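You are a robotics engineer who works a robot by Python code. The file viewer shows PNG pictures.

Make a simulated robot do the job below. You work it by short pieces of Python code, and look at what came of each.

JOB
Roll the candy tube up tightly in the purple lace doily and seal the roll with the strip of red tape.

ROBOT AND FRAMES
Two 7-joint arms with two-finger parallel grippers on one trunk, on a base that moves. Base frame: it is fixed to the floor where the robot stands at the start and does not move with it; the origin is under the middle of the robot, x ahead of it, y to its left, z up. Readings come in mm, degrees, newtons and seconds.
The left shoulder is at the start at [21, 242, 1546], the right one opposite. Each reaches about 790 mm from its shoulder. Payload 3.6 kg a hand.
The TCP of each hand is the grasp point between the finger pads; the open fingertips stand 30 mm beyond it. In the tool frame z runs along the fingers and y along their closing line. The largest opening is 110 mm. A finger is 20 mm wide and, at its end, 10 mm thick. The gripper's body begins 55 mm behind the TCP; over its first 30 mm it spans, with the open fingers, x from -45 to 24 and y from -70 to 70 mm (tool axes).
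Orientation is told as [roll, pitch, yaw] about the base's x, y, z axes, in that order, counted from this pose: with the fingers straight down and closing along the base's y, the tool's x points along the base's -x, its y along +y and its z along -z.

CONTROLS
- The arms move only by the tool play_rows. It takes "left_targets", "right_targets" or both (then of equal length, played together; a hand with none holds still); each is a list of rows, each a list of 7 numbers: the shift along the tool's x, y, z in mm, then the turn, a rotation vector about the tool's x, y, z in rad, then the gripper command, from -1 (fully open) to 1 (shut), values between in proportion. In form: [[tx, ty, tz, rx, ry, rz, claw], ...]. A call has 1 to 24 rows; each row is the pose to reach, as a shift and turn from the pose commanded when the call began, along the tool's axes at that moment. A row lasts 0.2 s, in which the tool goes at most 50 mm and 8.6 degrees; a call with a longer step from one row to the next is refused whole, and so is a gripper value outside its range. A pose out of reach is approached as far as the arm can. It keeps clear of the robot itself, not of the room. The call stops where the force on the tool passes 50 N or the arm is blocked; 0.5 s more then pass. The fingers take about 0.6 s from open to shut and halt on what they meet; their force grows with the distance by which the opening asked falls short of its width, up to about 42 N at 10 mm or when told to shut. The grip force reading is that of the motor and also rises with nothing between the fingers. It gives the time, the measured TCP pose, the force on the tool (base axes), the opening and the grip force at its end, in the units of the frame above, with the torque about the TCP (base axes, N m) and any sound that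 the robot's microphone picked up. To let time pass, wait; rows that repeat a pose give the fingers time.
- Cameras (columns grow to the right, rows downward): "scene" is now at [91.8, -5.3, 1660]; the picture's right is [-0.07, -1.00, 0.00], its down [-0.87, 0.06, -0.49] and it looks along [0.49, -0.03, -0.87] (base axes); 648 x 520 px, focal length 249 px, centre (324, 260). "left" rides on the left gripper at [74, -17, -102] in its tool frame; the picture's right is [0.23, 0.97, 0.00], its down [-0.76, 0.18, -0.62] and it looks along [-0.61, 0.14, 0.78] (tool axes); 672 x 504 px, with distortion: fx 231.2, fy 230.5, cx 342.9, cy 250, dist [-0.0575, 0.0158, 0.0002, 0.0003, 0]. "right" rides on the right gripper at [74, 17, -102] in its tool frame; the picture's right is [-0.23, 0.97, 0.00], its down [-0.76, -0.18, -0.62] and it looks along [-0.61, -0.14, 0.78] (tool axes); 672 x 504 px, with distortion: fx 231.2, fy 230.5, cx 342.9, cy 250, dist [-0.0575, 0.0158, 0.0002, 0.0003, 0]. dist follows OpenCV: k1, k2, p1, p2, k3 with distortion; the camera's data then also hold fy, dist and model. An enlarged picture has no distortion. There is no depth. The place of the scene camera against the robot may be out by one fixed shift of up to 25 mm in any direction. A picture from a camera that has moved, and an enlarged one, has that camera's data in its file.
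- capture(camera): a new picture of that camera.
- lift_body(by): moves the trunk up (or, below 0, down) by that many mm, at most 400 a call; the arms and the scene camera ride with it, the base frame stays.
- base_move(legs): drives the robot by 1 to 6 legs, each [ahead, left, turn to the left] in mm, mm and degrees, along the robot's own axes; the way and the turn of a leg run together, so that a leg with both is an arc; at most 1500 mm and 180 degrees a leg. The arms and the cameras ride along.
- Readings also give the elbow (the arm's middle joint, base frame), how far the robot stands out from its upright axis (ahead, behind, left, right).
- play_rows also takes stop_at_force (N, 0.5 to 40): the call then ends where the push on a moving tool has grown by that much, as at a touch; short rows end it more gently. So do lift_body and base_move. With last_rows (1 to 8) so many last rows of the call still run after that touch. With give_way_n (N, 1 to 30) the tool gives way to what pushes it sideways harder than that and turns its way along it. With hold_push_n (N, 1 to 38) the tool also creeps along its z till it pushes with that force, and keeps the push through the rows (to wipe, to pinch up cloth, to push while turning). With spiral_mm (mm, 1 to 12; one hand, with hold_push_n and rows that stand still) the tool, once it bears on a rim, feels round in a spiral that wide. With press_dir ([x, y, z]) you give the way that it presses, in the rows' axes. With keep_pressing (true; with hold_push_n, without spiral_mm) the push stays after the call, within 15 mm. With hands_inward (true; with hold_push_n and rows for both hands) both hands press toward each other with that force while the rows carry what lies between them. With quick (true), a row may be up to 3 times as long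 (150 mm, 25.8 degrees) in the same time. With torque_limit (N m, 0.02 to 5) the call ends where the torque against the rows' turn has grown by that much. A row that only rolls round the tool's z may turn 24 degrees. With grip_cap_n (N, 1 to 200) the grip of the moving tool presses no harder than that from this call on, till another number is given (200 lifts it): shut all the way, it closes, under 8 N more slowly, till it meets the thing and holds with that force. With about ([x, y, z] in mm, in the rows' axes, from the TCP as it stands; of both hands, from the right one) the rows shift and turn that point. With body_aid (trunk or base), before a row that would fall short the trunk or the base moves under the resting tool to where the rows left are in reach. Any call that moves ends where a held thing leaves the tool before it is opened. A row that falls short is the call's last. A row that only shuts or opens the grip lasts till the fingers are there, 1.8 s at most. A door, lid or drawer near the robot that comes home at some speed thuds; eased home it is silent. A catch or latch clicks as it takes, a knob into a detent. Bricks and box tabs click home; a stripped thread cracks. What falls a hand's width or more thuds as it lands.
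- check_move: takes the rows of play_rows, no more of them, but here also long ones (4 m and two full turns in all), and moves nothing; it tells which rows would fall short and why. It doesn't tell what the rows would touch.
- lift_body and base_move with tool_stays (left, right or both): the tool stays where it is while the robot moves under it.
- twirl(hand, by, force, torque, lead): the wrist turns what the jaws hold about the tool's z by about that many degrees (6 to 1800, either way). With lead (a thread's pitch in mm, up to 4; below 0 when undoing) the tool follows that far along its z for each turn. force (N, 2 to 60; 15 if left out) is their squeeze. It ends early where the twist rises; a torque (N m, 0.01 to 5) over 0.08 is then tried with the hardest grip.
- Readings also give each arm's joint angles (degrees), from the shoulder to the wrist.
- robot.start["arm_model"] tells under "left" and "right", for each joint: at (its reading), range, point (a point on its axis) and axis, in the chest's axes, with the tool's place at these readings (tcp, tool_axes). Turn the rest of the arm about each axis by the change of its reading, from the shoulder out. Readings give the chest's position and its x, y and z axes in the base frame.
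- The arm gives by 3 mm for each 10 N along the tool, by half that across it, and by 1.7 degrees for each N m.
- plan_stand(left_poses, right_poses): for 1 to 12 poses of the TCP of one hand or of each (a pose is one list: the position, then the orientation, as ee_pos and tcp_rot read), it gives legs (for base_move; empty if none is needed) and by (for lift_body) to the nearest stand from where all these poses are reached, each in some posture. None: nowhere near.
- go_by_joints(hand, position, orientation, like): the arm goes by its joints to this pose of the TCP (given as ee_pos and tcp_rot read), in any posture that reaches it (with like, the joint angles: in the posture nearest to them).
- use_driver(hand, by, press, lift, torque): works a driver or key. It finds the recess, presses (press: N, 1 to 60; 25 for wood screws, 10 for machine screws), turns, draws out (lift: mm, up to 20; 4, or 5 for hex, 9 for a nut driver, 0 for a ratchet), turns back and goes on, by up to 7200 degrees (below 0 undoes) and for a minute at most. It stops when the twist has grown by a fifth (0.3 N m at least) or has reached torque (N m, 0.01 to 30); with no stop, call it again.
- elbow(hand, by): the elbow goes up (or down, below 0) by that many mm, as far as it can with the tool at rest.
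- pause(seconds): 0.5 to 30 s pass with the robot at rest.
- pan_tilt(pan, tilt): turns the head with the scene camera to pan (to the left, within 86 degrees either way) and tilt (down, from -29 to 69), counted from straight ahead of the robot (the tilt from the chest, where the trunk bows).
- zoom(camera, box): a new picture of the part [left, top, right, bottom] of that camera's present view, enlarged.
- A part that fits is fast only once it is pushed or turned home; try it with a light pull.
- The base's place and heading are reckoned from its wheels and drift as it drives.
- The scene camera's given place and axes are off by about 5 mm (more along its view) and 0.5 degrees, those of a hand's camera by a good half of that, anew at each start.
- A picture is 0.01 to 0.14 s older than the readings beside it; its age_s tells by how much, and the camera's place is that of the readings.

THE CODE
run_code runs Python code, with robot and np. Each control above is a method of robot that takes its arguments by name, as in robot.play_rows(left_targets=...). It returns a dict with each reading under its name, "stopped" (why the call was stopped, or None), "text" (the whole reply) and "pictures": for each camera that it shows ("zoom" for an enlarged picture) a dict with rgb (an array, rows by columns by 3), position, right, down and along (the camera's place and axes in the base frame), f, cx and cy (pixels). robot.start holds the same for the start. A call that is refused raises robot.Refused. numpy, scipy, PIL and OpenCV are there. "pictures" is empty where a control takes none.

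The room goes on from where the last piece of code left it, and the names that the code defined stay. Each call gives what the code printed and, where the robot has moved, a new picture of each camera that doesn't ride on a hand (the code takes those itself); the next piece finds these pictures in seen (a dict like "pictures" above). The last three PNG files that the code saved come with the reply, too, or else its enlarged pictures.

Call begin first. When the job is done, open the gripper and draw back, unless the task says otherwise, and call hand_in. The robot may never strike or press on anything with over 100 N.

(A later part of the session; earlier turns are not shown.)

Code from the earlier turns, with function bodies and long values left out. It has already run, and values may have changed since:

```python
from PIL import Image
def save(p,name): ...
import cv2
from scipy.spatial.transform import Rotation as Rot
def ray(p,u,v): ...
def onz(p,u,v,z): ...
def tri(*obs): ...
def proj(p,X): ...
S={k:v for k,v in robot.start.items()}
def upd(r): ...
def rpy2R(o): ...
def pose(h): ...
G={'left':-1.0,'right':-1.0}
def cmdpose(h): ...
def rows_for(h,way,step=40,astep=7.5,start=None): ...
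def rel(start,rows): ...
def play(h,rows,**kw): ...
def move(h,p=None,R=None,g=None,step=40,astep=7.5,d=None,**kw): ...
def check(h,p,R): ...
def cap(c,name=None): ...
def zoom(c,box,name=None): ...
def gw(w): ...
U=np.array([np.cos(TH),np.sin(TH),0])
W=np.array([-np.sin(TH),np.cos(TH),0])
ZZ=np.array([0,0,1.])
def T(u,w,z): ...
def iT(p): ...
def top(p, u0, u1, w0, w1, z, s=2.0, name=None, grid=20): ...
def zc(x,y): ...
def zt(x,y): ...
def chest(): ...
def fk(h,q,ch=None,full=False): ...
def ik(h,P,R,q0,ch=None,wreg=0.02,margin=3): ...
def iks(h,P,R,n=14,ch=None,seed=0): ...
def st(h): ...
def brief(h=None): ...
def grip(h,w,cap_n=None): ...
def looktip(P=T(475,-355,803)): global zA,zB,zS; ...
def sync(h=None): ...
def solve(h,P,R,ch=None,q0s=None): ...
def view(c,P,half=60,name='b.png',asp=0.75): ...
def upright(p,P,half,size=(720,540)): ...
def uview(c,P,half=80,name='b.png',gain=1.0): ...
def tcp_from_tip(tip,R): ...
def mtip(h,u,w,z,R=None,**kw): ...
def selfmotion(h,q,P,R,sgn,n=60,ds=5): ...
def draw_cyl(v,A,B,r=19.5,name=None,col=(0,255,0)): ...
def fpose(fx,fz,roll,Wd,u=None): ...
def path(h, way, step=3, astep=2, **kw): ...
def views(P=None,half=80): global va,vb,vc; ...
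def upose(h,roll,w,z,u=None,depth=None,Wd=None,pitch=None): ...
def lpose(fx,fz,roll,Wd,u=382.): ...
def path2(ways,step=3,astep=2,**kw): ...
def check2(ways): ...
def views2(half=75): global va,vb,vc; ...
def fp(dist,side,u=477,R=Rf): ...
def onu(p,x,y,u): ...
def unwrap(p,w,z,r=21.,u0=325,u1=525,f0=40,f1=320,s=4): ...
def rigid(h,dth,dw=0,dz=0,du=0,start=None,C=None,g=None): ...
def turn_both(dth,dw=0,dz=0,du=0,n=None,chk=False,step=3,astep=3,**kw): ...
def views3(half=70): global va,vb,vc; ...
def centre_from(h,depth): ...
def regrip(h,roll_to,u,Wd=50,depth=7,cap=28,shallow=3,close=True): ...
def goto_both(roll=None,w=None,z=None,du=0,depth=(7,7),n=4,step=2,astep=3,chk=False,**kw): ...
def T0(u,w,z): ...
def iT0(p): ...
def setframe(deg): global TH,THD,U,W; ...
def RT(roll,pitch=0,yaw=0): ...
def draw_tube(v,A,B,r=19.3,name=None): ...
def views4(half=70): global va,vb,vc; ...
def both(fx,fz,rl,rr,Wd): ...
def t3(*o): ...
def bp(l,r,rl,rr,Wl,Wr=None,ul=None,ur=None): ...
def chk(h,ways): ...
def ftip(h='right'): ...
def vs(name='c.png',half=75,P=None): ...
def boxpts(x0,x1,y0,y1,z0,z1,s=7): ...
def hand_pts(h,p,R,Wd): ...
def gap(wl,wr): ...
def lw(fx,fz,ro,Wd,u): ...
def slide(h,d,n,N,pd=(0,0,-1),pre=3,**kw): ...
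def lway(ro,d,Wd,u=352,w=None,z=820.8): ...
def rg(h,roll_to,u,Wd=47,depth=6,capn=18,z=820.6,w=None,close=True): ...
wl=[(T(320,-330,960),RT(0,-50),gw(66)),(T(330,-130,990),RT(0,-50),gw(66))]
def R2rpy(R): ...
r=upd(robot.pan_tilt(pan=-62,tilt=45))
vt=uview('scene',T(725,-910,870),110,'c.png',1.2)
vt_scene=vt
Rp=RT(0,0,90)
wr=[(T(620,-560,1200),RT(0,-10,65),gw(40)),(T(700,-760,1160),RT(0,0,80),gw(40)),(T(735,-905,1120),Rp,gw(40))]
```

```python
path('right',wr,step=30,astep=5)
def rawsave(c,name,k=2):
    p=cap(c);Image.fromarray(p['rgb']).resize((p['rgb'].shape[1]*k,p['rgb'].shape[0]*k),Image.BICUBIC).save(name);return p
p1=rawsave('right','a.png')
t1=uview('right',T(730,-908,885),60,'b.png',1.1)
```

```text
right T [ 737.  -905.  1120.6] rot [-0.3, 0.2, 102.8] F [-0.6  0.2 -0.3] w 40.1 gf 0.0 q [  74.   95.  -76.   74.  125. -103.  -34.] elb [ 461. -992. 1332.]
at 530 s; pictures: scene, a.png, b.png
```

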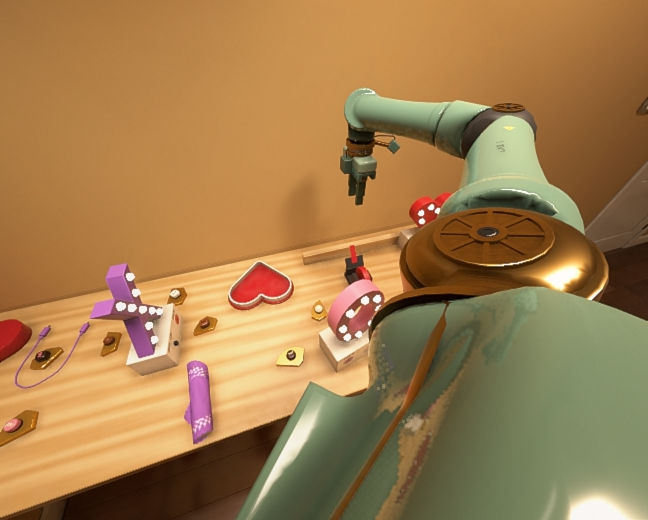

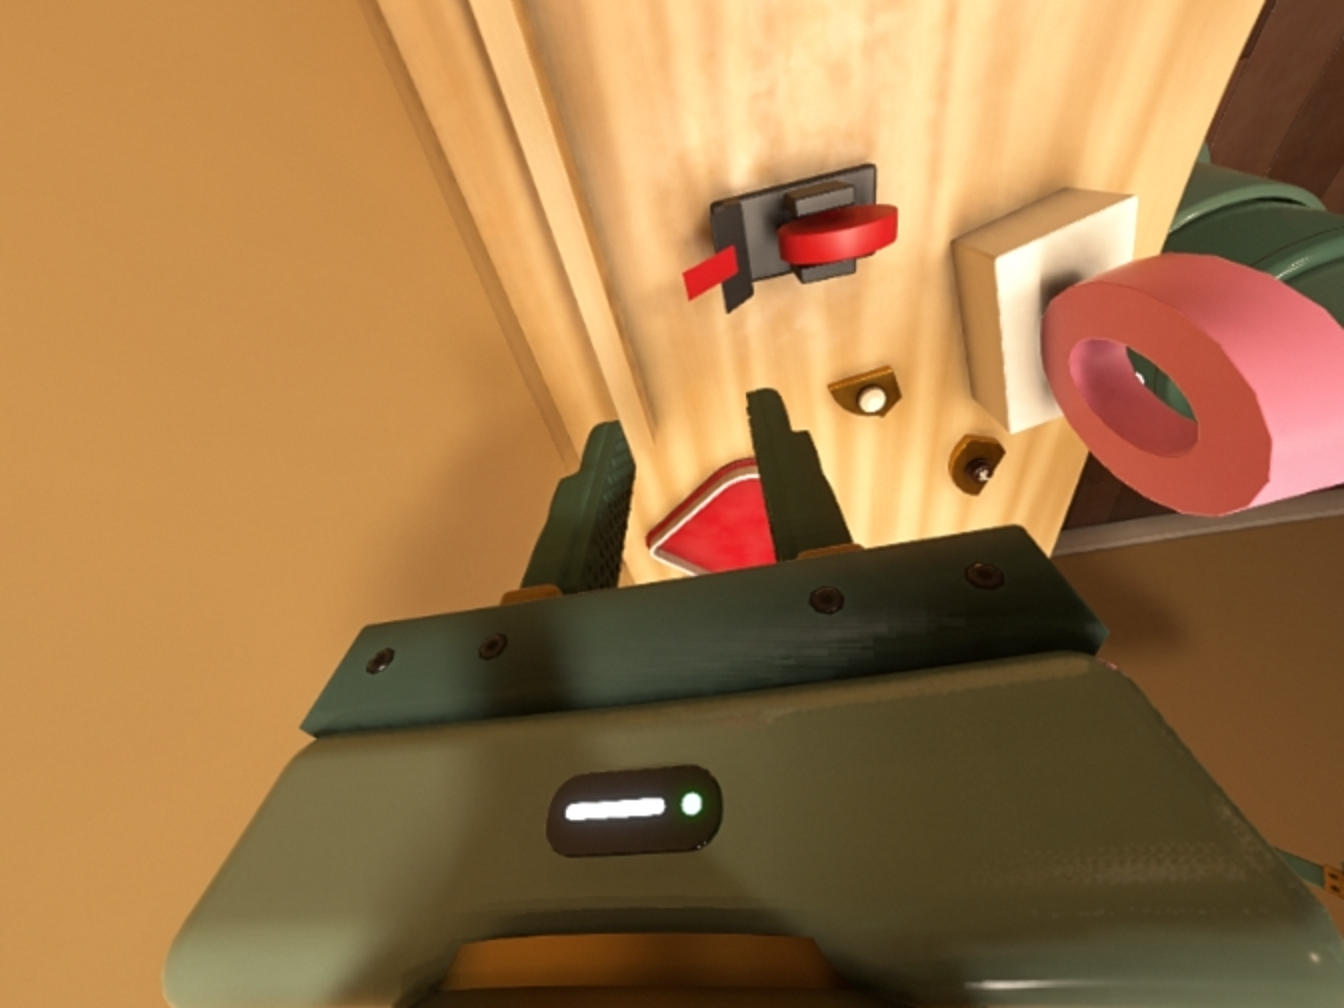

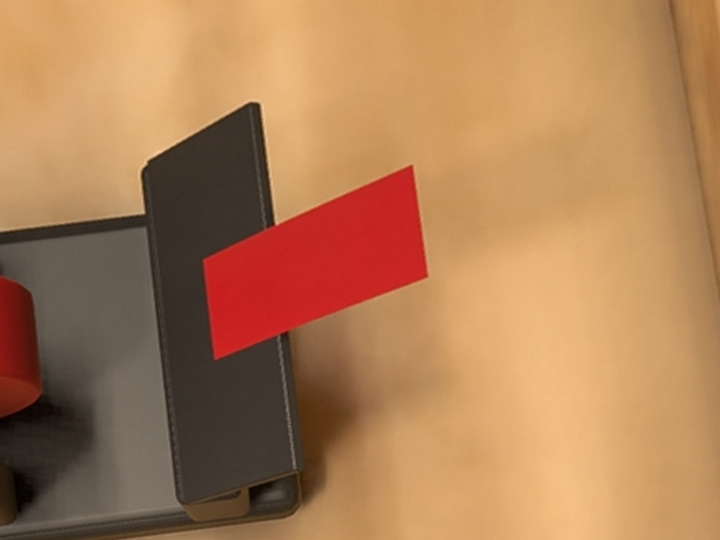

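```python
move('right',T(690,-880,1010),Rp,step=25)
t2=uview('right',T(730,-908,885),50,'a.png',1.1)
move('right',T(745,-925,985),Rp,step=20)
t3_=uview('right',T(730,-908,885),50,'b.png',1.1)
def redcorners(v):
    im=v['rgb'].astype(int); m=((im[...,0]>130)&(im[...,1]<0.36*im[...,0])).astype(np.uint8)
    n,lab,stt,cen=cv2.connectedComponentsWithStats(m)
    k=1+np.argmin([np.hypot(*(c-[360,270]))+1e4*(s[4]<500) for c,s in zip(cen[1:],stt[1:])])
    c=max(cv2.findContours((lab==k).astype(np.uint8),cv2.RETR_EXTERNAL,cv2.CHAIN_APPROX_NONE)[0],key=len)
    return cv2.approxPolyDP(c,6,True)[:,0]
for v in(t1,t2,t3_,vt_scene): print(redcorners(v).tolist())
```

```text
right T [ 692.  -880.2 1012.8] rot [-0.3, 0.3, 102.8] F [-0.6 -0.2  0.4] w 40.1 gf 0.0 q [ 64.  96. -88.  86. 116. -75. -36.] elb [ 456. -995. 1328.]
right T [ 743.7 -926.6  988. ] rot [-0.2, 0.1, 102.8] F [-0.2  0.3  0.7] w 40.1 gf 0.0 q [ 62.  87. -89.  61. 125. -74. -54.] elb [ 484. -962. 1305.]
[[411, 167], [207, 257], [214, 356], [426, 276]]
[[341, 96], [191, 393], [281, 471], [449, 179]]
[[430, 96], [307, 174], [299, 208], [244, 215], [183, 257], [179, 367], [436, 222]]
[[381, 146], [333, 165], [387, 350], [435, 327]]
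at 532 s; pictures: scene, a.png, b.png
```

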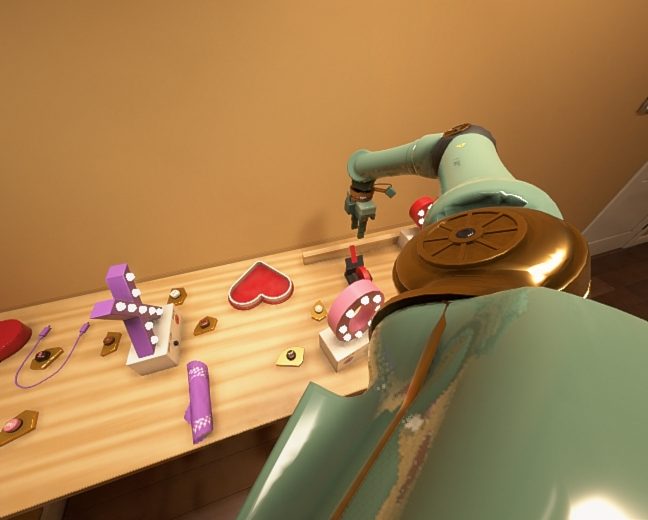

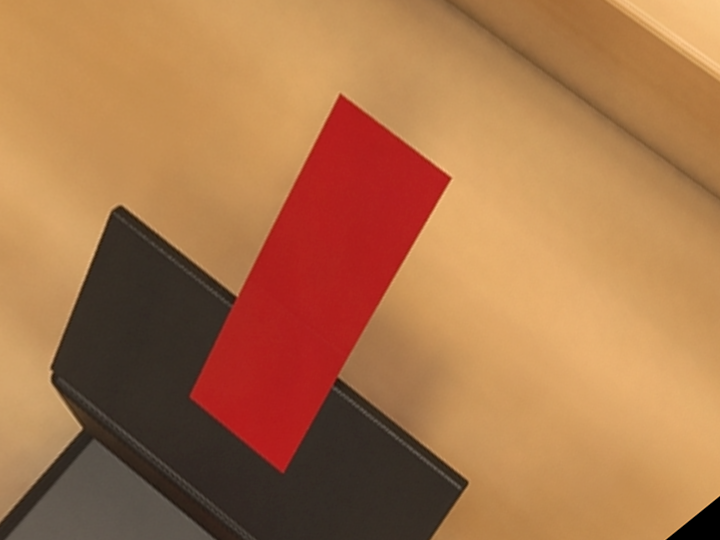

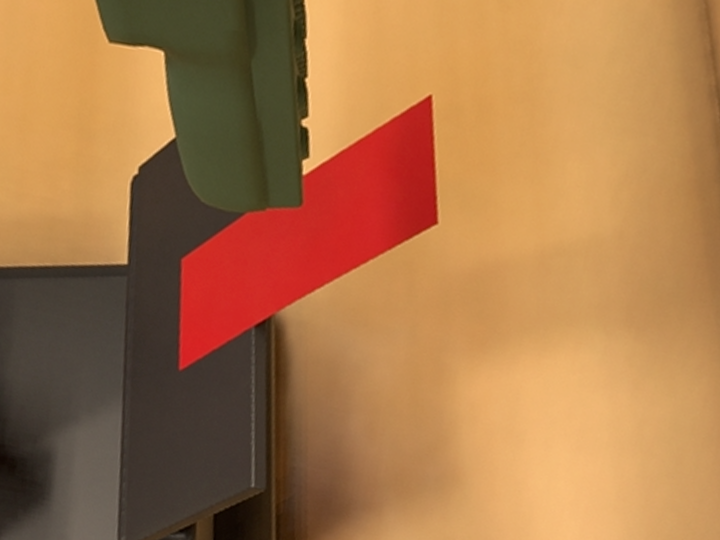

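```python
obs={'TL':[(t1,412.5,165.5),(t2,340.5,94),(t3_,431.5,95)],'TR':[(t1,427.5,277),(t2,451,178.5),(t3_,437.5,224)],
'BL':[(t1,204,260),(t2,190,397),(t3_,181,259)],'BR':[(t1,215,360),(t2,284,473),(t3_,179,370)],
'bladeR':[(t1,298,470),(t2,466,483),(t3_,262,488)]}
TP={}
for k,o in obs.items():
    X,e=tri(*o);TP[k]=iT(X);print(k,TP[k].round(1),e)
top_=(TP['TL']+TP['TR'])/2;bot=(TP['BL']+TP['BR'])/2
d=top_-bot;print(top_,bot,np.linalg.norm(d),np.degrees(np.arctan2(d[0],d[2])),np.linalg.norm(TP['TL']-TP['TR']),TP['TL']-TP['TR'],TP['BL']-TP['BR'])
print(tri((vt_scene,331,161),*obs['TL']),iT(tri((vt_scene,331,161),*obs['TL'])[0]))
```

```text
TL [ 739.1 -898.5  915.8] [0.9, 0.7, 0.3]
TR [ 739.  -915.9  915.1] [0.9, 0.7, 0.3]
BL [ 703.5 -898.4  869.1] [0.8, 0.7, 0.1]
BR [ 703.3 -916.1  869. ] [0.9, 0.7, 0.2]
bladeR [ 715.8 -938.5  883. ] [1.1, 0.9, 0.3]
[ 739.06544217 -907.20515992  915.45      ] [ 703.44394494 -907.24303736  869.05      ] 58.49660246544239 37.51361810253974 17.43358827092126 [ 0.12156168 17.41910511  0.7       ] [ 0.18904699 17.71141613  0.1       ]
(array([ 921.1, -710.5,  913.2]), [7.4, 1.9, 2.9, 2.9]) [ 737.66454256 -899.49234719  913.2       ]
at 532 s; pictures: none, as the robot has not moved
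```

```python
move('right',T(731.5,-907.2,965),Rp,gw(32),step=12)
move('right',T(731.5,-907.2,933.5),Rp,gw(32),step=5,stop_at_force=4)
upd(robot.pause(seconds=0.5)); sync('right'); st('right')
t4=uview('right',T(728,-907,900),40,'a.png',1.1)
vt=uview('scene',T(725,-907,900),70,'c.png',1.2)
```

```text
right T [ 730.5 -906.1  968.2] rot [-0.2, 0.2, 102.8] F [ 0.3  0.2 -0.5] w 32.4 gf 0.0 q [ 60.  86. -90.  66. 122. -70. -51.] elb [ 482. -968. 1301.]
right T [ 730.7 -907.   936.9] rot [-0.2, 0.1, 102.8] F [-0.6 -0.4 -0.4] w 32.4 gf 0.0 q [ 56.  82. -91.  61. 124. -64. -55.] elb [ 490. -955. 1284.]
right T [ 730.6 -907.1  937.1] rot [-0.2, 0.1, 102.8] F [-0.3 -0.   0.1] w 32.4 gf 0.1 q [ 56.  82. -91.  61. 123. -64. -55.] elb [ 490. -955. 1284.]
at 536 s; pictures: scene, a.png, c.png
```

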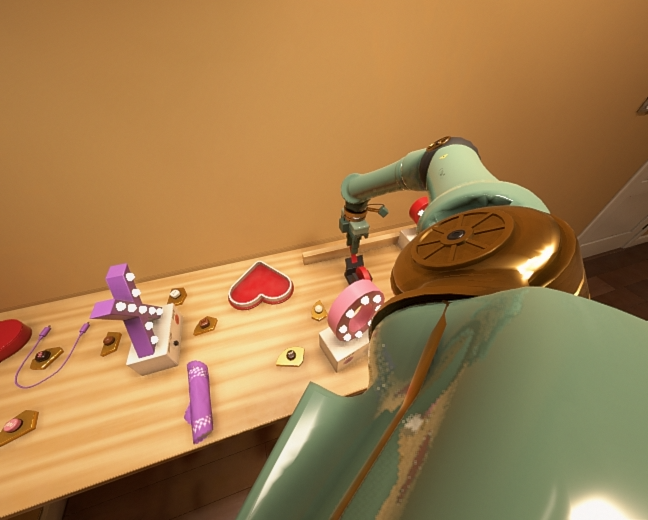

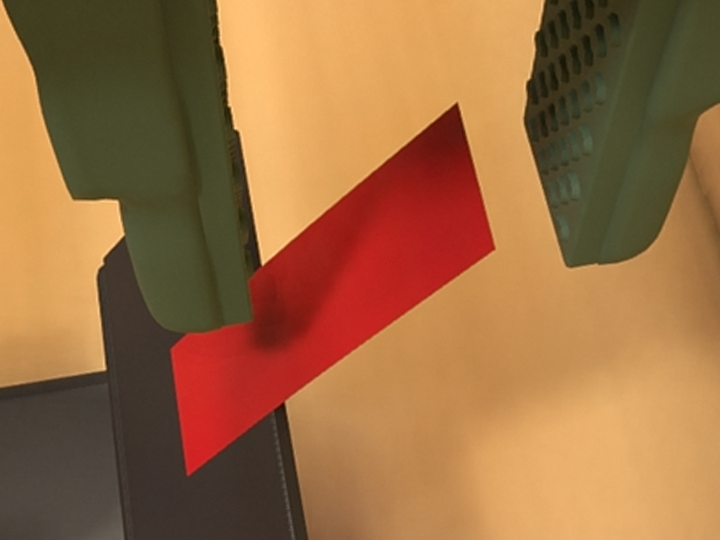

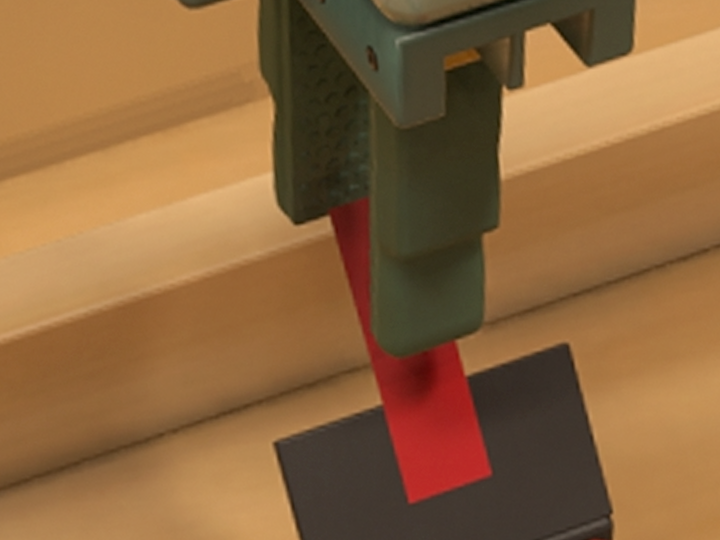

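```python
move('right',d=ZZ*-3.3-U*0.5,step=2)
path('right',[(*cmdpose('right'),gw(16)),(*cmdpose('right'),gw(8))],step=2); 
t4=uview('right',T(728,-907,900),40,'a.png',1.1)
grip('right',0,20); upd(robot.pause(seconds=0.8)); st('right')
t5=uview('right',T(728,-907,900),40,'b.png',1.1)
vt=uview('scene',T(725,-907,900),70,'c.png',1.2)
```

```text
right T [ 730.3 -905.9  933.2] rot [-0.2, 0.1, 102.8] F [-0.3  0.1  0.2] w 32.4 gf 0.0 q [ 56.  82. -91.  61. 124. -64. -55.] elb [ 491. -953. 1282.]
right T [ 731.1 -906.7  933.7] rot [-0.1, 0.2, 102.8] F [-0.3  1.  -0.4] w 8.4 gf 0.0 q [ 56.  82. -91.  60. 124. -64. -55.] elb [ 491. -953. 1282.]
right T [ 730.2 -906.5  932.4] rot [-0.1, 0.1, 102.8] F [-0.4  0.3 -0.1] w 1.8 gf 21.9 q [ 56.  82. -91.  60. 124. -64. -55.] elb [ 491. -950. 1284.]
right T [ 730.1 -906.5  932.4] rot [-0.1, 0.1, 102.8] F [ 0.3 -0.4  0.6] w 1.8 gf 21.7 q [ 56.  82. -91.  60. 124. -64. -55.] elb [ 491. -950. 1284.]
at 539 s; pictures: scene, a.png, b.png, c.png
```

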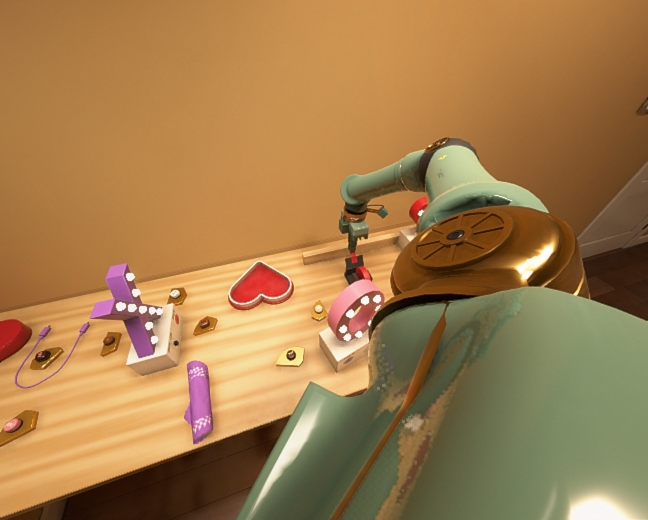

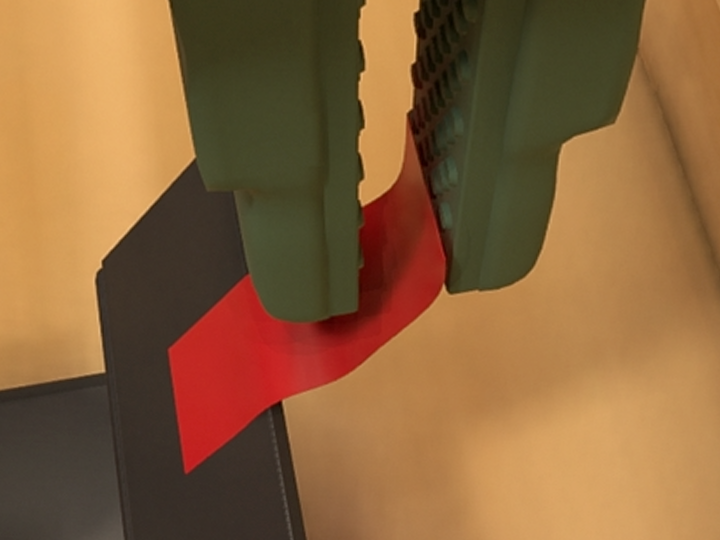

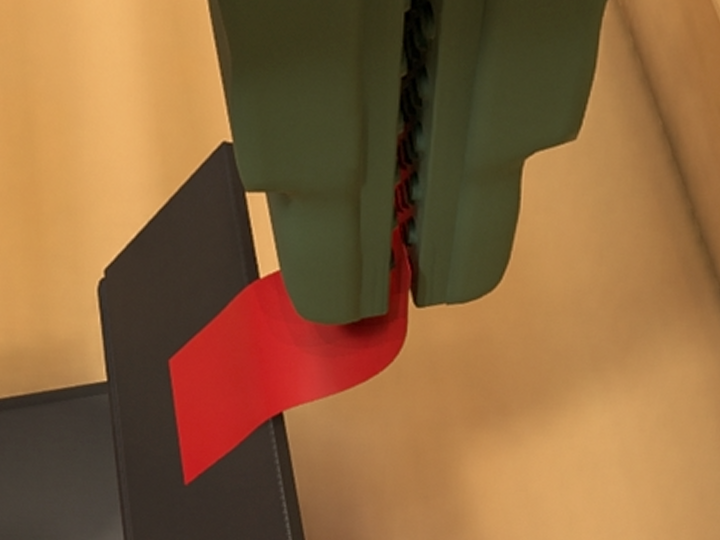

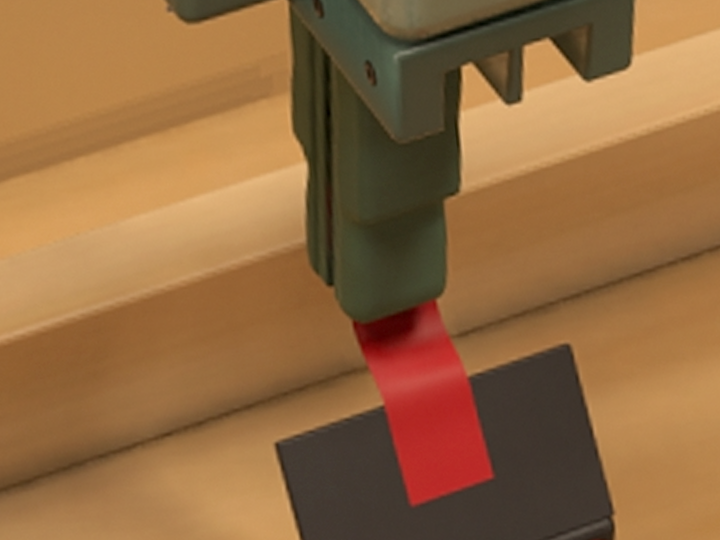

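```python
sync('right'); g=G['right']
def tp(u,z): return (T(u,-906.8,z+30),Rp,g)
path('right',[tp(722,909),tp(708,912),tp(698,913)],step=2)
t4=uview('right',T(705,-907,892),40,'a.png',1.1)
path('right',[tp(691,915),tp(688,922),tp(688,934)],step=1.5,stop_at_force=6)
t5=uview('right',T(700,-907,902),45,'b.png',1.1)
vt=uview('scene',T(700,-907,900),80,'c.png',1.2)
```

```text
right T [ 697.1 -907.1  943. ] rot [-0.1, 0.2, 102.8] F [-0.5  1.   0.6] w 1.8 gf 21.5 q [ 55.  89. -91.  74. 118. -61. -49.] elb [ 474. -976. 1305.]
right T [ 686.9 -905.9  963.9] rot [-0.1, 0.1, 102.9] F [ 0.6 -0.2 -0.5] w 1.8 gf 21.7 q [ 56.  93. -90.  80. 117. -63. -45.] elb [ 464. -989. 1321.]
at 548 s; pictures: scene, a.png, b.png, c.png
```

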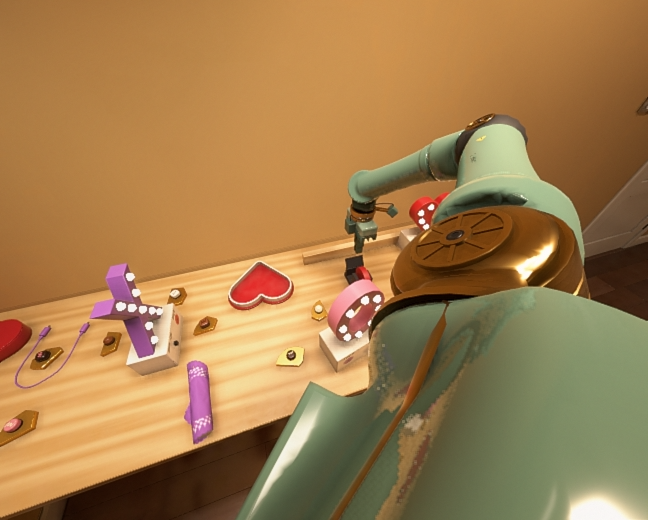

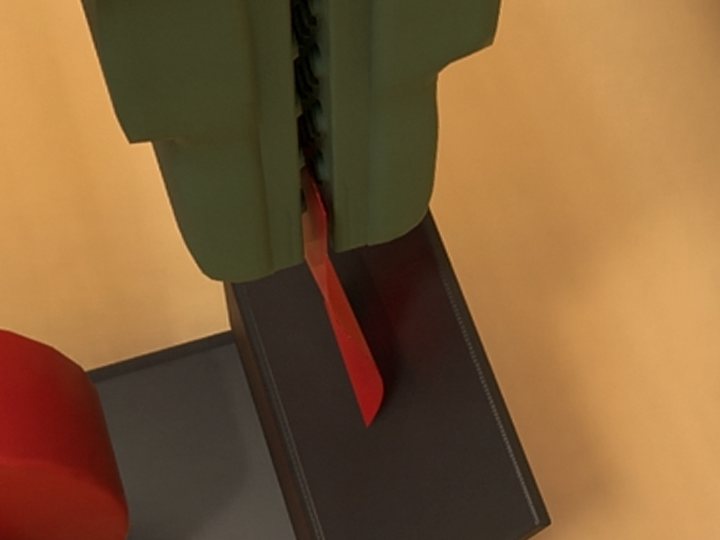

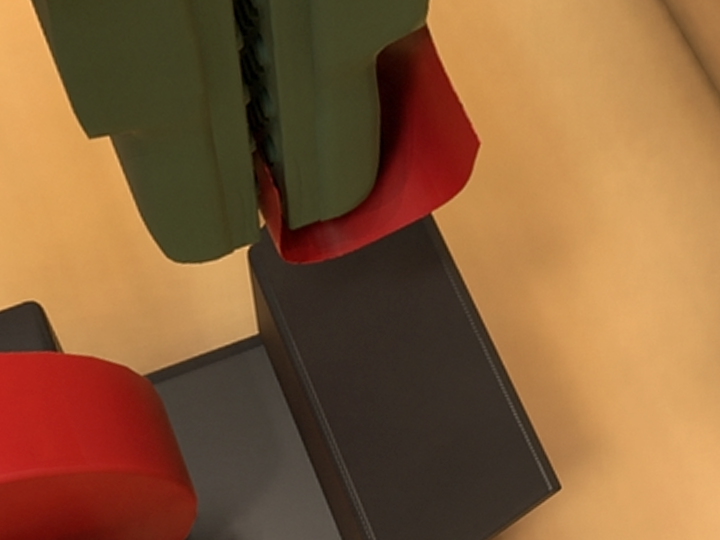

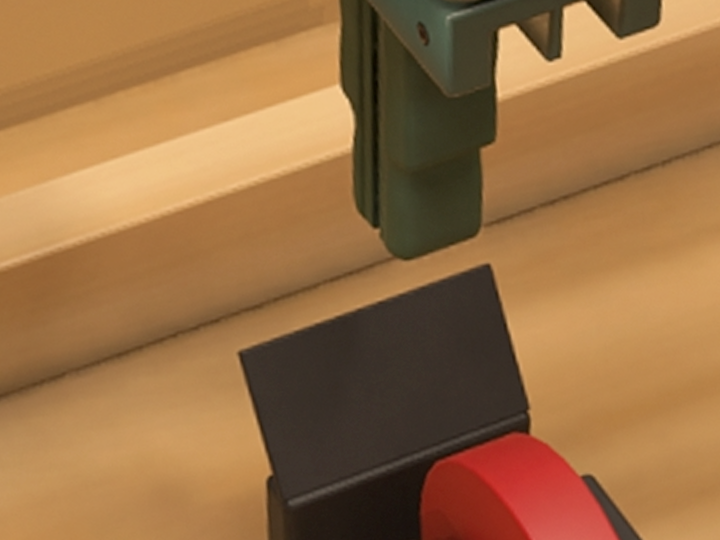

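```python
move('right',d=ZZ*50,step=10); upd(robot.pause(seconds=2))
p,R=pose('right')
t5=uview('right',p+22*R[:,2]-8*R[:,1],30,'b.png',1.3)
p1=rawsave('right','a.png')
```

```text
right T [ 688.2 -908.2 1013.2] rot [-0.1, 0.1, 102.9] F [0.4 0.3 1.1] w 1.8 gf 21.8 q [ 58.  98. -84.  84. 118. -72. -42.] elb [  450. -1005.  1340.]
at 551 s; pictures: scene, b.png, a.png
```

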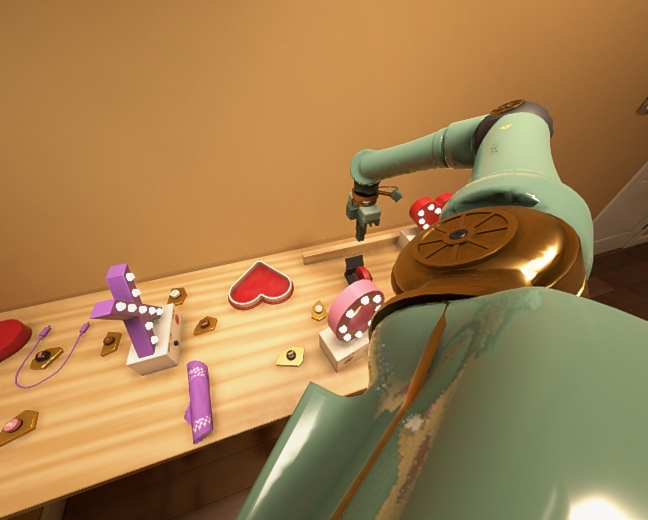

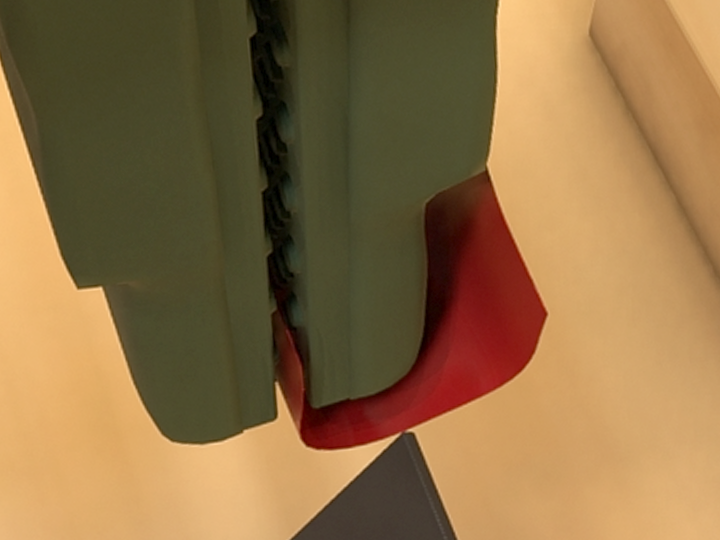

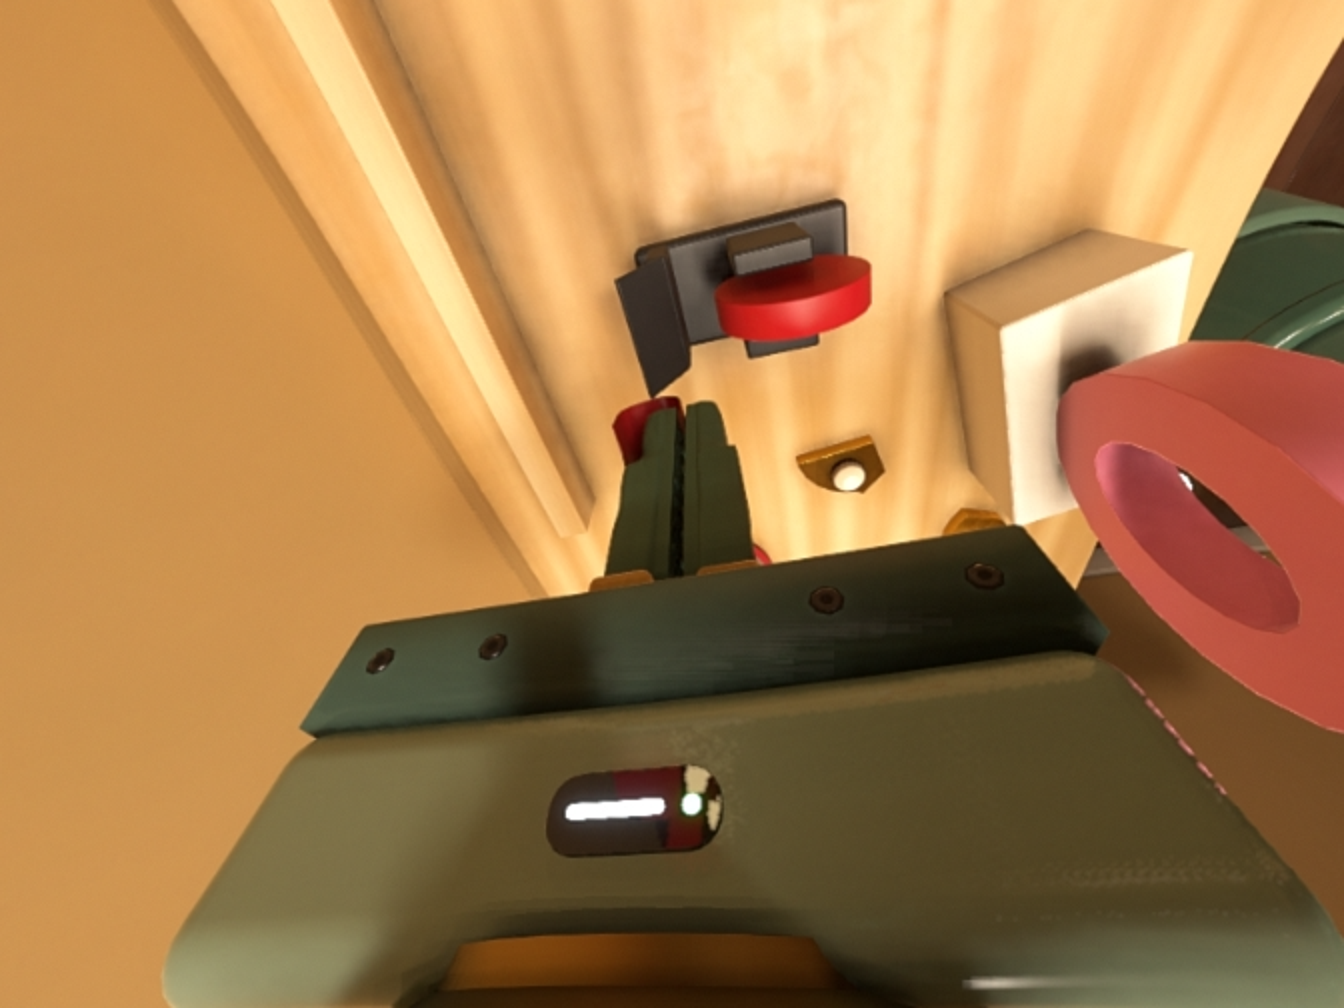

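```python
g=G['right']
wr=[(T(690,-900,1130),Rp,g),(T(660,-760,1170),RT(0,0,75),g),(T(580,-560,1200),RT(0,-10,58),g),(T(500,-420,1200),RT(0,-20,44),g)]
chk('right',wr); path('right',wr,step=30,astep=5)
def legs_to(x,y,hd):
    bx,by,bh=S['robot x, y, heading']; a=np.radians(hd)
    d=np.array([x-bx,y-by]); return [[0,0,float(hd-bh)],[float(d@[np.cos(a),np.sin(a)]),float(d@[-np.sin(a),np.cos(a)]),0]]
a=np.radians(20.5); tgt=np.array([42.5,-375.3])+20*np.array([-np.sin(a),np.cos(a)])
L=legs_to(*tgt,20.5); print(L)
r=upd(robot.base_move(legs=L)); print(r['stopped'],S['robot x, y, heading']); sync()
setframe(20.5); brief()
r=upd(robot.pan_tilt(pan=-18,tilt=55))
```

```text
every row is in reach
right T [ 501.2 -422.7 1200.7] rot [-14.1, -14.3, 59.0] F [ 0.6 -0.4 -0.1] w 1.8 gf 22.4 q [  92.   34.  -80.  108.  126. -138.  121.] elb [ 542. -688. 1331.]
[[0, 0, -36.4], [-52.82439303809097, 275.05133502916095, 0]]
None [40.5, -360.8, 19.6]
left T [ 342.6 -120.4 1070.4] rot [0.2, -50.3, 19.2] F [ 0.8 -1.   0. ] w 66.0 gf 0.1 q [ 17.  49. -37. 137.  37. -95.  85.] elb [  38.  113. 1123.]
right T [ 379.9 -529.6 1202.1] rot [-14.0, -14.3, 21.7] F [-0.2 -0.6 -0.5] w 1.8 gf 21.7 q [  93.   34.  -80.  107.  126. -138.  121.] elb [ 220. -749. 1332.]
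at 562 s; pictures: scene
```

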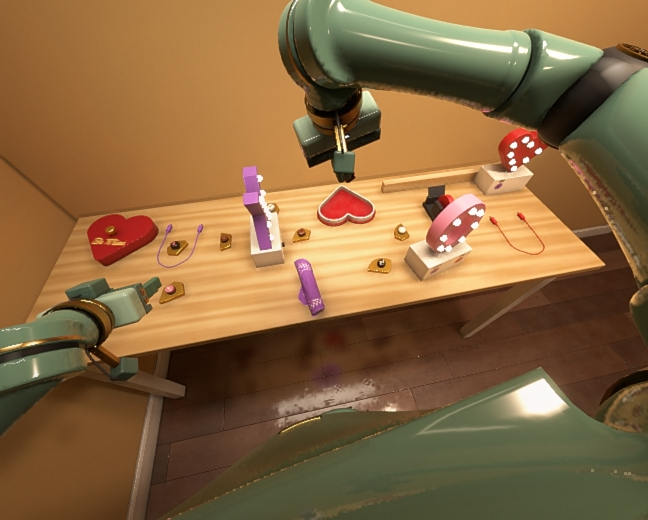

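```python
g=G['right']
wr=[(T(385,-520,1150),RT(10,0,30),g),(T(385,-500,1100),RT(20,0,90),g),(T(385,-480,1050),RT(30,0,140),g),(T(385,-460,1010),RT(38,0,180),g)]
chk('right',wr); path('right',wr,step=25,astep=6)
p,R=pose('right')
s1=uview('scene',p+22*R[:,2]-8*R[:,1],40,'c.png',1.3)
h1=uview('right',p+22*R[:,2]-8*R[:,1],30,'b.png',1.3)
```

```text
every row is in reach
right T [ 384.8 -462.2 1010.4] rot [-38.1, 0.2, -159.5] F [ 0.8 -0.6  0.6] w 1.8 gf 22.0 q [  30.    6.  -10.   90.   96. -130. -110.] elb [ 113. -621. 1065.]
at 570 s; pictures: scene, c.png, b.png
```

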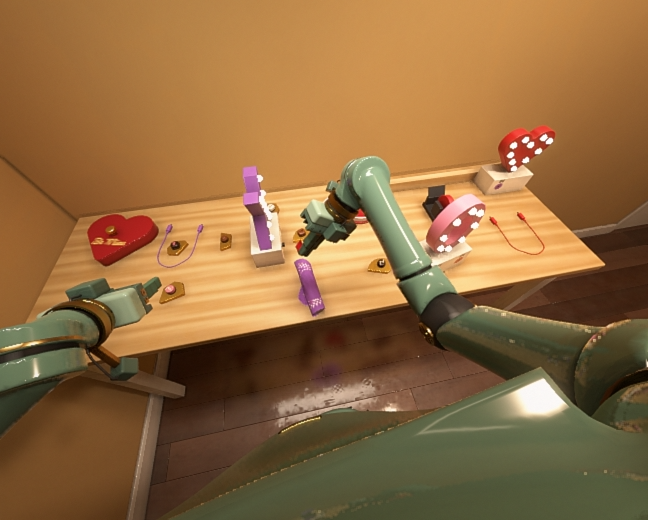

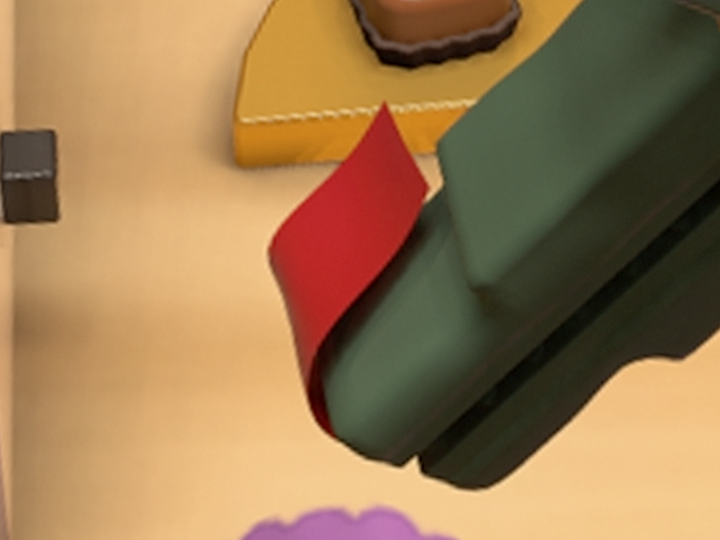

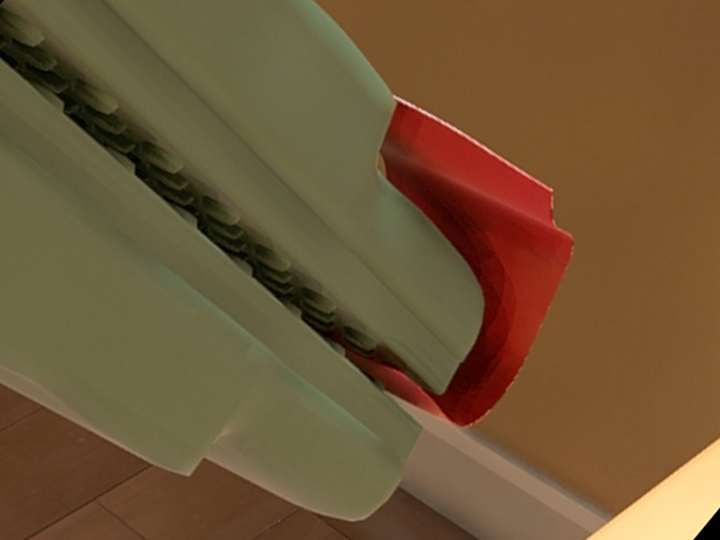

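```python
def intool(X,h='right',ps=None):
    p,R=ps or pose(h); return (R.T@(np.array(X)-p)).round(1)
for o in[((s1,385,100),(h1,552,188)),((s1,437,148),(h1,395,97)),((s1,270,250),(h1,573,240))]:
    X,e=tri(*o);print(intool(X),e)
def RH(hd,dn=0):
    """right hand level, camera on top, fingers toward heading hd (0=+u, 90=+w), dipping by dn"""
    z=(U*np.cos(np.radians(hd))+W*np.sin(np.radians(hd)))*np.cos(np.radians(dn))-ZZ*np.sin(np.radians(dn))
    y=np.cross(z,ZZ);y/=np.linalg.norm(y);x=np.cross(y,z);return np.stack([x,y,z],1)
for hd in(0,30,45,60,90):
  for dn in(0,20):
    R=RH(hd,dn);P=T(390,-420,960)-30*R[:,2]
    q,e=ik('right',P,R,S['right_joint angles']);pts=fk('right',q,full=True)[2];print(hd,dn,q.round(),round(e,1),iT(pts[3]).round(),iT(pts[5]).round())
for yw in(-135,-90,-45,0,45,90,135,180):
    q,e=ik('left',T(390,-410,1000),RT(0,0,yw),[44,0,-70,90,-30,-100,0-yw]);pts=fk('left',q,full=True)[2];print(yw,q.round(),round(e,1),iT(pts[3]).round())
```

```text
[ 16.  -14.2   9.4] [3.6, 3.6]
[  3.9 -14.6   3.4] [3.7, 3.7]
[  9.4 -16.2  30.3] [4.0, 4.0]
0 0 [ 14.  16. -62.  91. -59. -70. -61.] 0.2 [  17. -656. 1030.] [ 170. -420.  960.]
0 20 [ 23.  21. -68. 104. -18. -82. -77.] 0.1 [  59. -681. 1050.] [ 183. -420. 1035.]
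30 0 [  -1.   15.  -29.   94.   -4.    8. -169.] 0.0 [ -52. -660. 1023.] [ 199. -530.  960.]
30 20 [   1.   17.  -29.  108.   19.  -32. -169.] 0.0 [ -40. -668. 1025.] [ 211. -523. 1035.]
45 0 [  14.   32.  -49.   89.   10.   19. -169.] 0.0 [  19. -740. 1062.] [ 234. -575.  960.]
45 20 [  19.   37.  -50.  103.   34.  -18. -169.] 0.0 [  36. -762. 1081.] [ 244. -566. 1035.]
60 0 [  32.   38.  -69.   80.    2.   36. -158.] 0.1 [  82. -765. 1105.] [ 280. -610.  960.]
60 20 [  53.   45.  -91.   95.   26.    7. -154.] 0.1 [ 127. -797. 1174.] [ 286. -599. 1035.]
90 0 [  26.  -12.   27.   80.  136. -161. -169.] 127.9 [  91. -542. 1055.] [ 359. -652. 1058.]
90 20 [  27.   -8.   14.   86.  125. -161. -169.] 104.8 [ 101. -557. 1058.] [ 377. -624. 1117.]
-135 [  56.  -10.  -55.   61.   81. -126.  -37.] 0.0 [ 206. -189. 1159.]
-90 [  50.  -15.  -42.   61.   71. -132.    5.] 0.0 [ 186. -210. 1143.]
-45 [  46.  -20.  -31.   61.   59. -136.   45.] 0.0 [ 168. -233. 1135.]
0 [  46.  -20.  -31.   61.   59. -136.   90.] 0.0 [ 167. -233. 1135.]
45 [ 103.  -18. -144.   61.  -60.   59.  -94.] 0.1 [ 245. -224. 1358.]
90 [  62.   -6.  -67.   62.   90. -118. -169.] 4.5 [ 224. -171. 1180.]
135 [  46.  -20.  -32.   61.   59. -136. -135.] 0.0 [ 168. -233. 1135.]
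180 [  46.  -20.  -32.   61.   59. -136.  -90.] 0.0 [ 168. -233. 1135.]
at 570 s; pictures: none, as the robot has not moved
```

```python
zL=RT(-28,0)[:,2]; xR=-zL; zR=U*np.cos(np.radians(5))+W*np.sin(np.radians(5)); zR=zR-xR*(zR@xR); zR/=np.linalg.norm(zR)
RR=np.stack([xR,np.cross(zR,xR),zR],1)
PR=T(375,-400,1000)-30*zR
def Lrel(x,y,z,phi,Wd,ps=None):
    """left fingertip middle at (x,y,z) of the right tool frame; phi = spin about the left z"""
    p,R=ps or (PR,RR)
    R0_=np.stack([-R[:,2],-R[:,1],-R[:,0]],1); Rl=R0_@Rot.from_euler('z',phi,degrees=True).as_matrix()
    return (p+R@np.array([x,y,z],float)-30*Rl[:,2],Rl,gw(Wd) if Wd>0 else 1.0)
print(np.linalg.det(Lrel(0,0,0,0,10)[1]))
q,e=ik('right',PR,RR,S['right_joint angles']);pts=fk('right',q,full=True)[2];print(q.round(),round(e,1),iT(pts[3]).round(),iT(pts[5]).round())
q=[40,10,-50,90,40,-110,90]
for (x,y,z,ph) in[(60,-16,14,0),(12,-16,14,0),(12,-38,45,90),(12,0,72,180),(12,25,65,220)]:
    w_=Lrel(x,y,z,ph,12);q,e=ik('left',w_[0],w_[1],q);pts=fk('left',q,full=True)[2];print(ph,q.round(),round(e,1),iT(pts[3]).round(),iT(pts[5]).round(),gap(w_,(PR,RR,1.0)))
```

```text
1.0000000000000002
[ 37.  23. -92. 102. -26. -97. -79.] 0.0 [ 113. -691. 1082.] [ 156. -415. 1008.]
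0 [  47.   15.  -44.   98.   99. -116.  102.] 0.0 [ 186.  -54. 1124.] [ 358. -256. 1240.] 50.1
0 [  43.   11.  -45.   93.   90. -110.   95.] 0.0 [ 173.  -75. 1106.] [ 358. -278. 1198.] 3.3
90 [  44.   11.  -43.   86.   90. -109.   -3.] 0.0 [ 177.  -73. 1111.] [ 387. -257. 1187.] 16.2
180 [  51.    5.  -43.   75.   89. -107.  -95.] 0.0 [ 201. -108. 1135.] [ 417. -288. 1203.] 32.1
220 [  52.    2.  -45.   75.   89. -108. -132.] 0.0 [ 206. -122. 1141.] [ 412. -311. 1215.] 25.3
at 570 s; pictures: none, as the robot has not moved
```

```python
wr=[(PR,RR,G['right'])]
rows=rows_for('right',wr,25,6); print(len(rows)); chk('right',rows[::2][-23:])
path('right',wr,step=25,astep=6)
wl=[(T(345,-200,1090),RT(-15,-30),gw(30)),(T(355,-290,1090),RT(-28,-5),gw(16)),Lrel(70,-16,14,0,14)]
chk('left',wl)
```

```text
18
every row is in reach
right T [ 344.8 -403.1  999.3] rot [85.5, 61.8, -69.5] F [-0.2 -0.2  0.5] w 1.8 gf 21.8 q [   0.   10.  -46.  103.  -65.  -49. -113.] elb [ -48. -622. 1016.]
every row is in reach
at 574 s; pictures: scene
```

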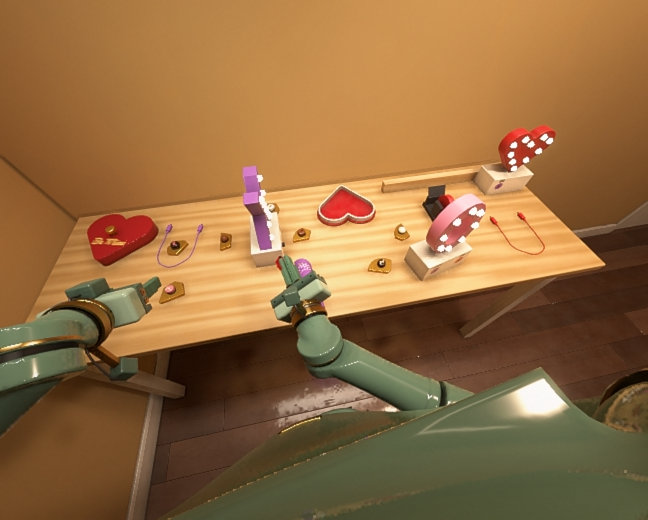

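```python
PR,RR=pose('right')
def ctr(x=8,y=-12,z=20): return PR+RR@np.array([x,y,z],float)
s2=uview('scene',ctr(),40,'c.png',1.3)
wl[-1]=Lrel(62,-16,14,0,14)
path('left',wl,step=20,astep=5)
l2=uview('left',ctr(),40,'a.png',1.3); h2=uview('right',ctr(),35,'b.png',1.3)
```

```text
left T [ 356.1 -345.  1072.6] rot [-27.9, 2.2, 24.3] F [-0.5  0.4 -0.3] w 13.6 gf 0.1 q [  46.   14.  -44.   99.   99. -117.  102.] elb [ 183.  -55. 1118.]
at 578 s; pictures: scene, c.png, a.png, b.png
```

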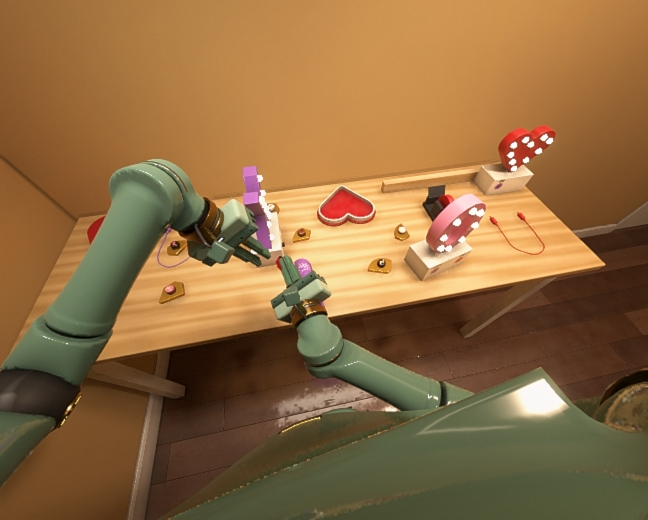

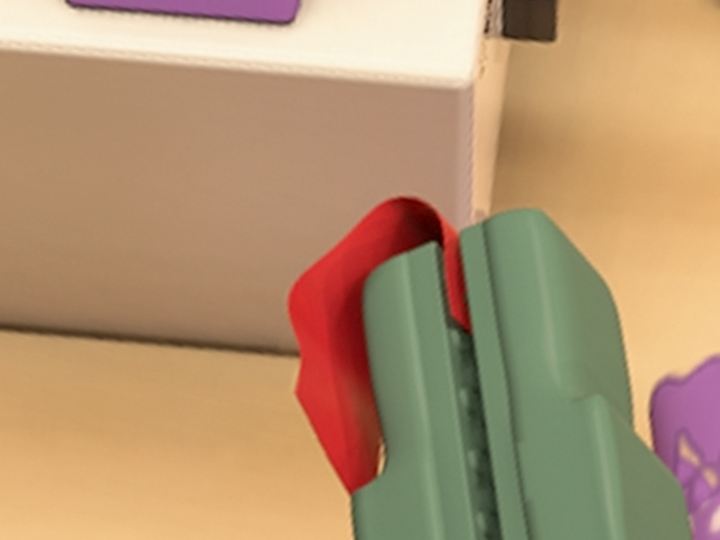

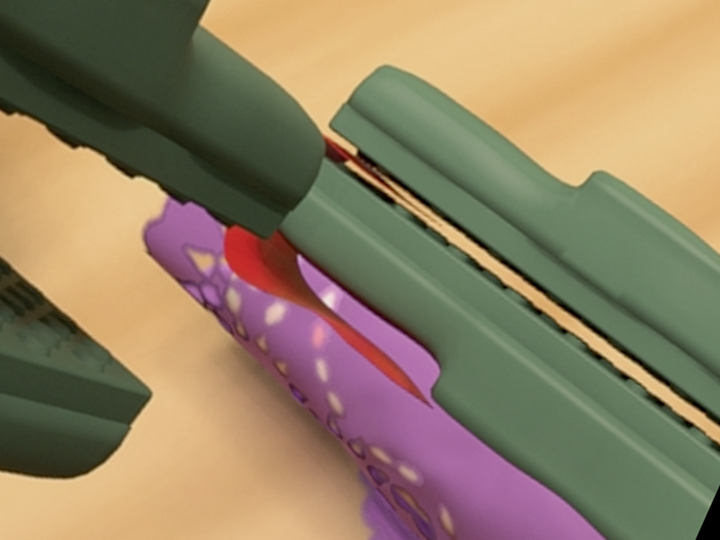

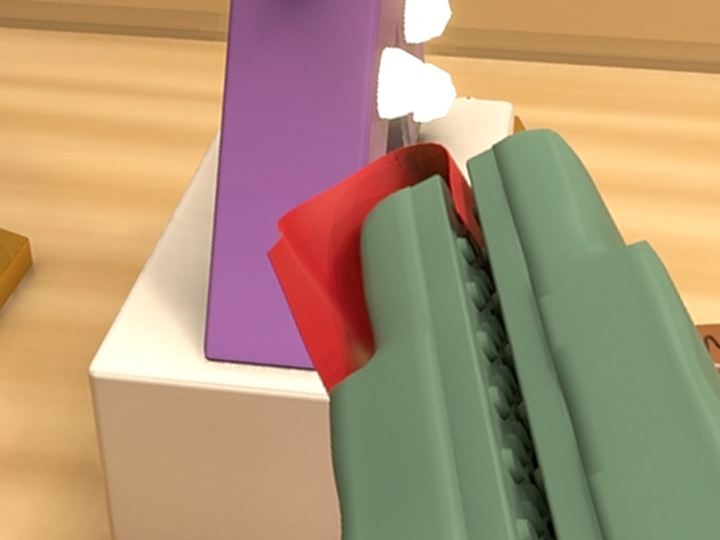

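```python
def pt(v,x,y,z): return proj(v,PR+RR@np.array([x,y,z],float))[0].round(0)
for v,n in((h2,'h'),(l2,'l'),(s2,'s')): print(n,pt(v,10,0.9,30),pt(v,10,-0.9,30),pt(v,10,-14,12), intool(v['position']))
def tr(*o):
    X,e=tri(*o);print(intool(X),e)
tr((h2,468,162),(l2,330,126)); tr((h2,468,162),(s2,461,236)); tr((l2,330,126),(s2,461,236))
print('shoulder');tr((h2,332,388),(l2,433,388))
print('A');tr((h2,268,252),(s2,296,392))
# epipolar line of A in l2
o,d=ray(h2,268,252)
for t in np.arange(110,150,5): X=o+d*t; print(intool(X),proj(l2,X)[0].round(),proj(s2,X)[0].round())
p,R=pose('left');print('Ltip',intool(p+30*R[:,2]))
```

```text
h [459. 150.] [443. 158.] [335. 307.] [  73.2   16.3 -101. ]
l [358. 124.] [348. 136.] [396. 323.] [195.   -0.5 -60.5]
s [445. 149.] [431. 155.] [342. 324.] [ 408.4  166.9 -327.7]
[ 6.  -0.4 34.9] [0.9, 0.9]
[17.4  3.7 11.4] [0.6, 0.6]
[-8.3 -4.3 37.9] [4.6, 4.6]
shoulder
[  6.2 -17.2   5.7] [0.4, 0.4]
A
[ 29.7 -10.6 -11. ] [0.8, 0.8]
[ 26.6 -11.5  -5.3] [487. 376.] [305. 365.]
[ 24.5 -12.8  -0.9] [453. 363.] [300. 346.]
[ 22.4 -14.1   3.4] [419. 351.] [296. 329.]
[ 20.3 -15.3   7.8] [387. 340.] [292. 311.]
[ 18.2 -16.6  12.1] [356. 328.] [288. 294.]
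[ 16.  -17.8  16.5] [327. 318.] [284. 277.]
[ 13.9 -19.1  20.8] [298. 307.] [280. 260.]
[ 11.8 -20.4  25.2] [271. 297.] [276. 244.]
Ltip [ 62.2 -15.9  12.5]
at 578 s; pictures: none, as the robot has not moved
```

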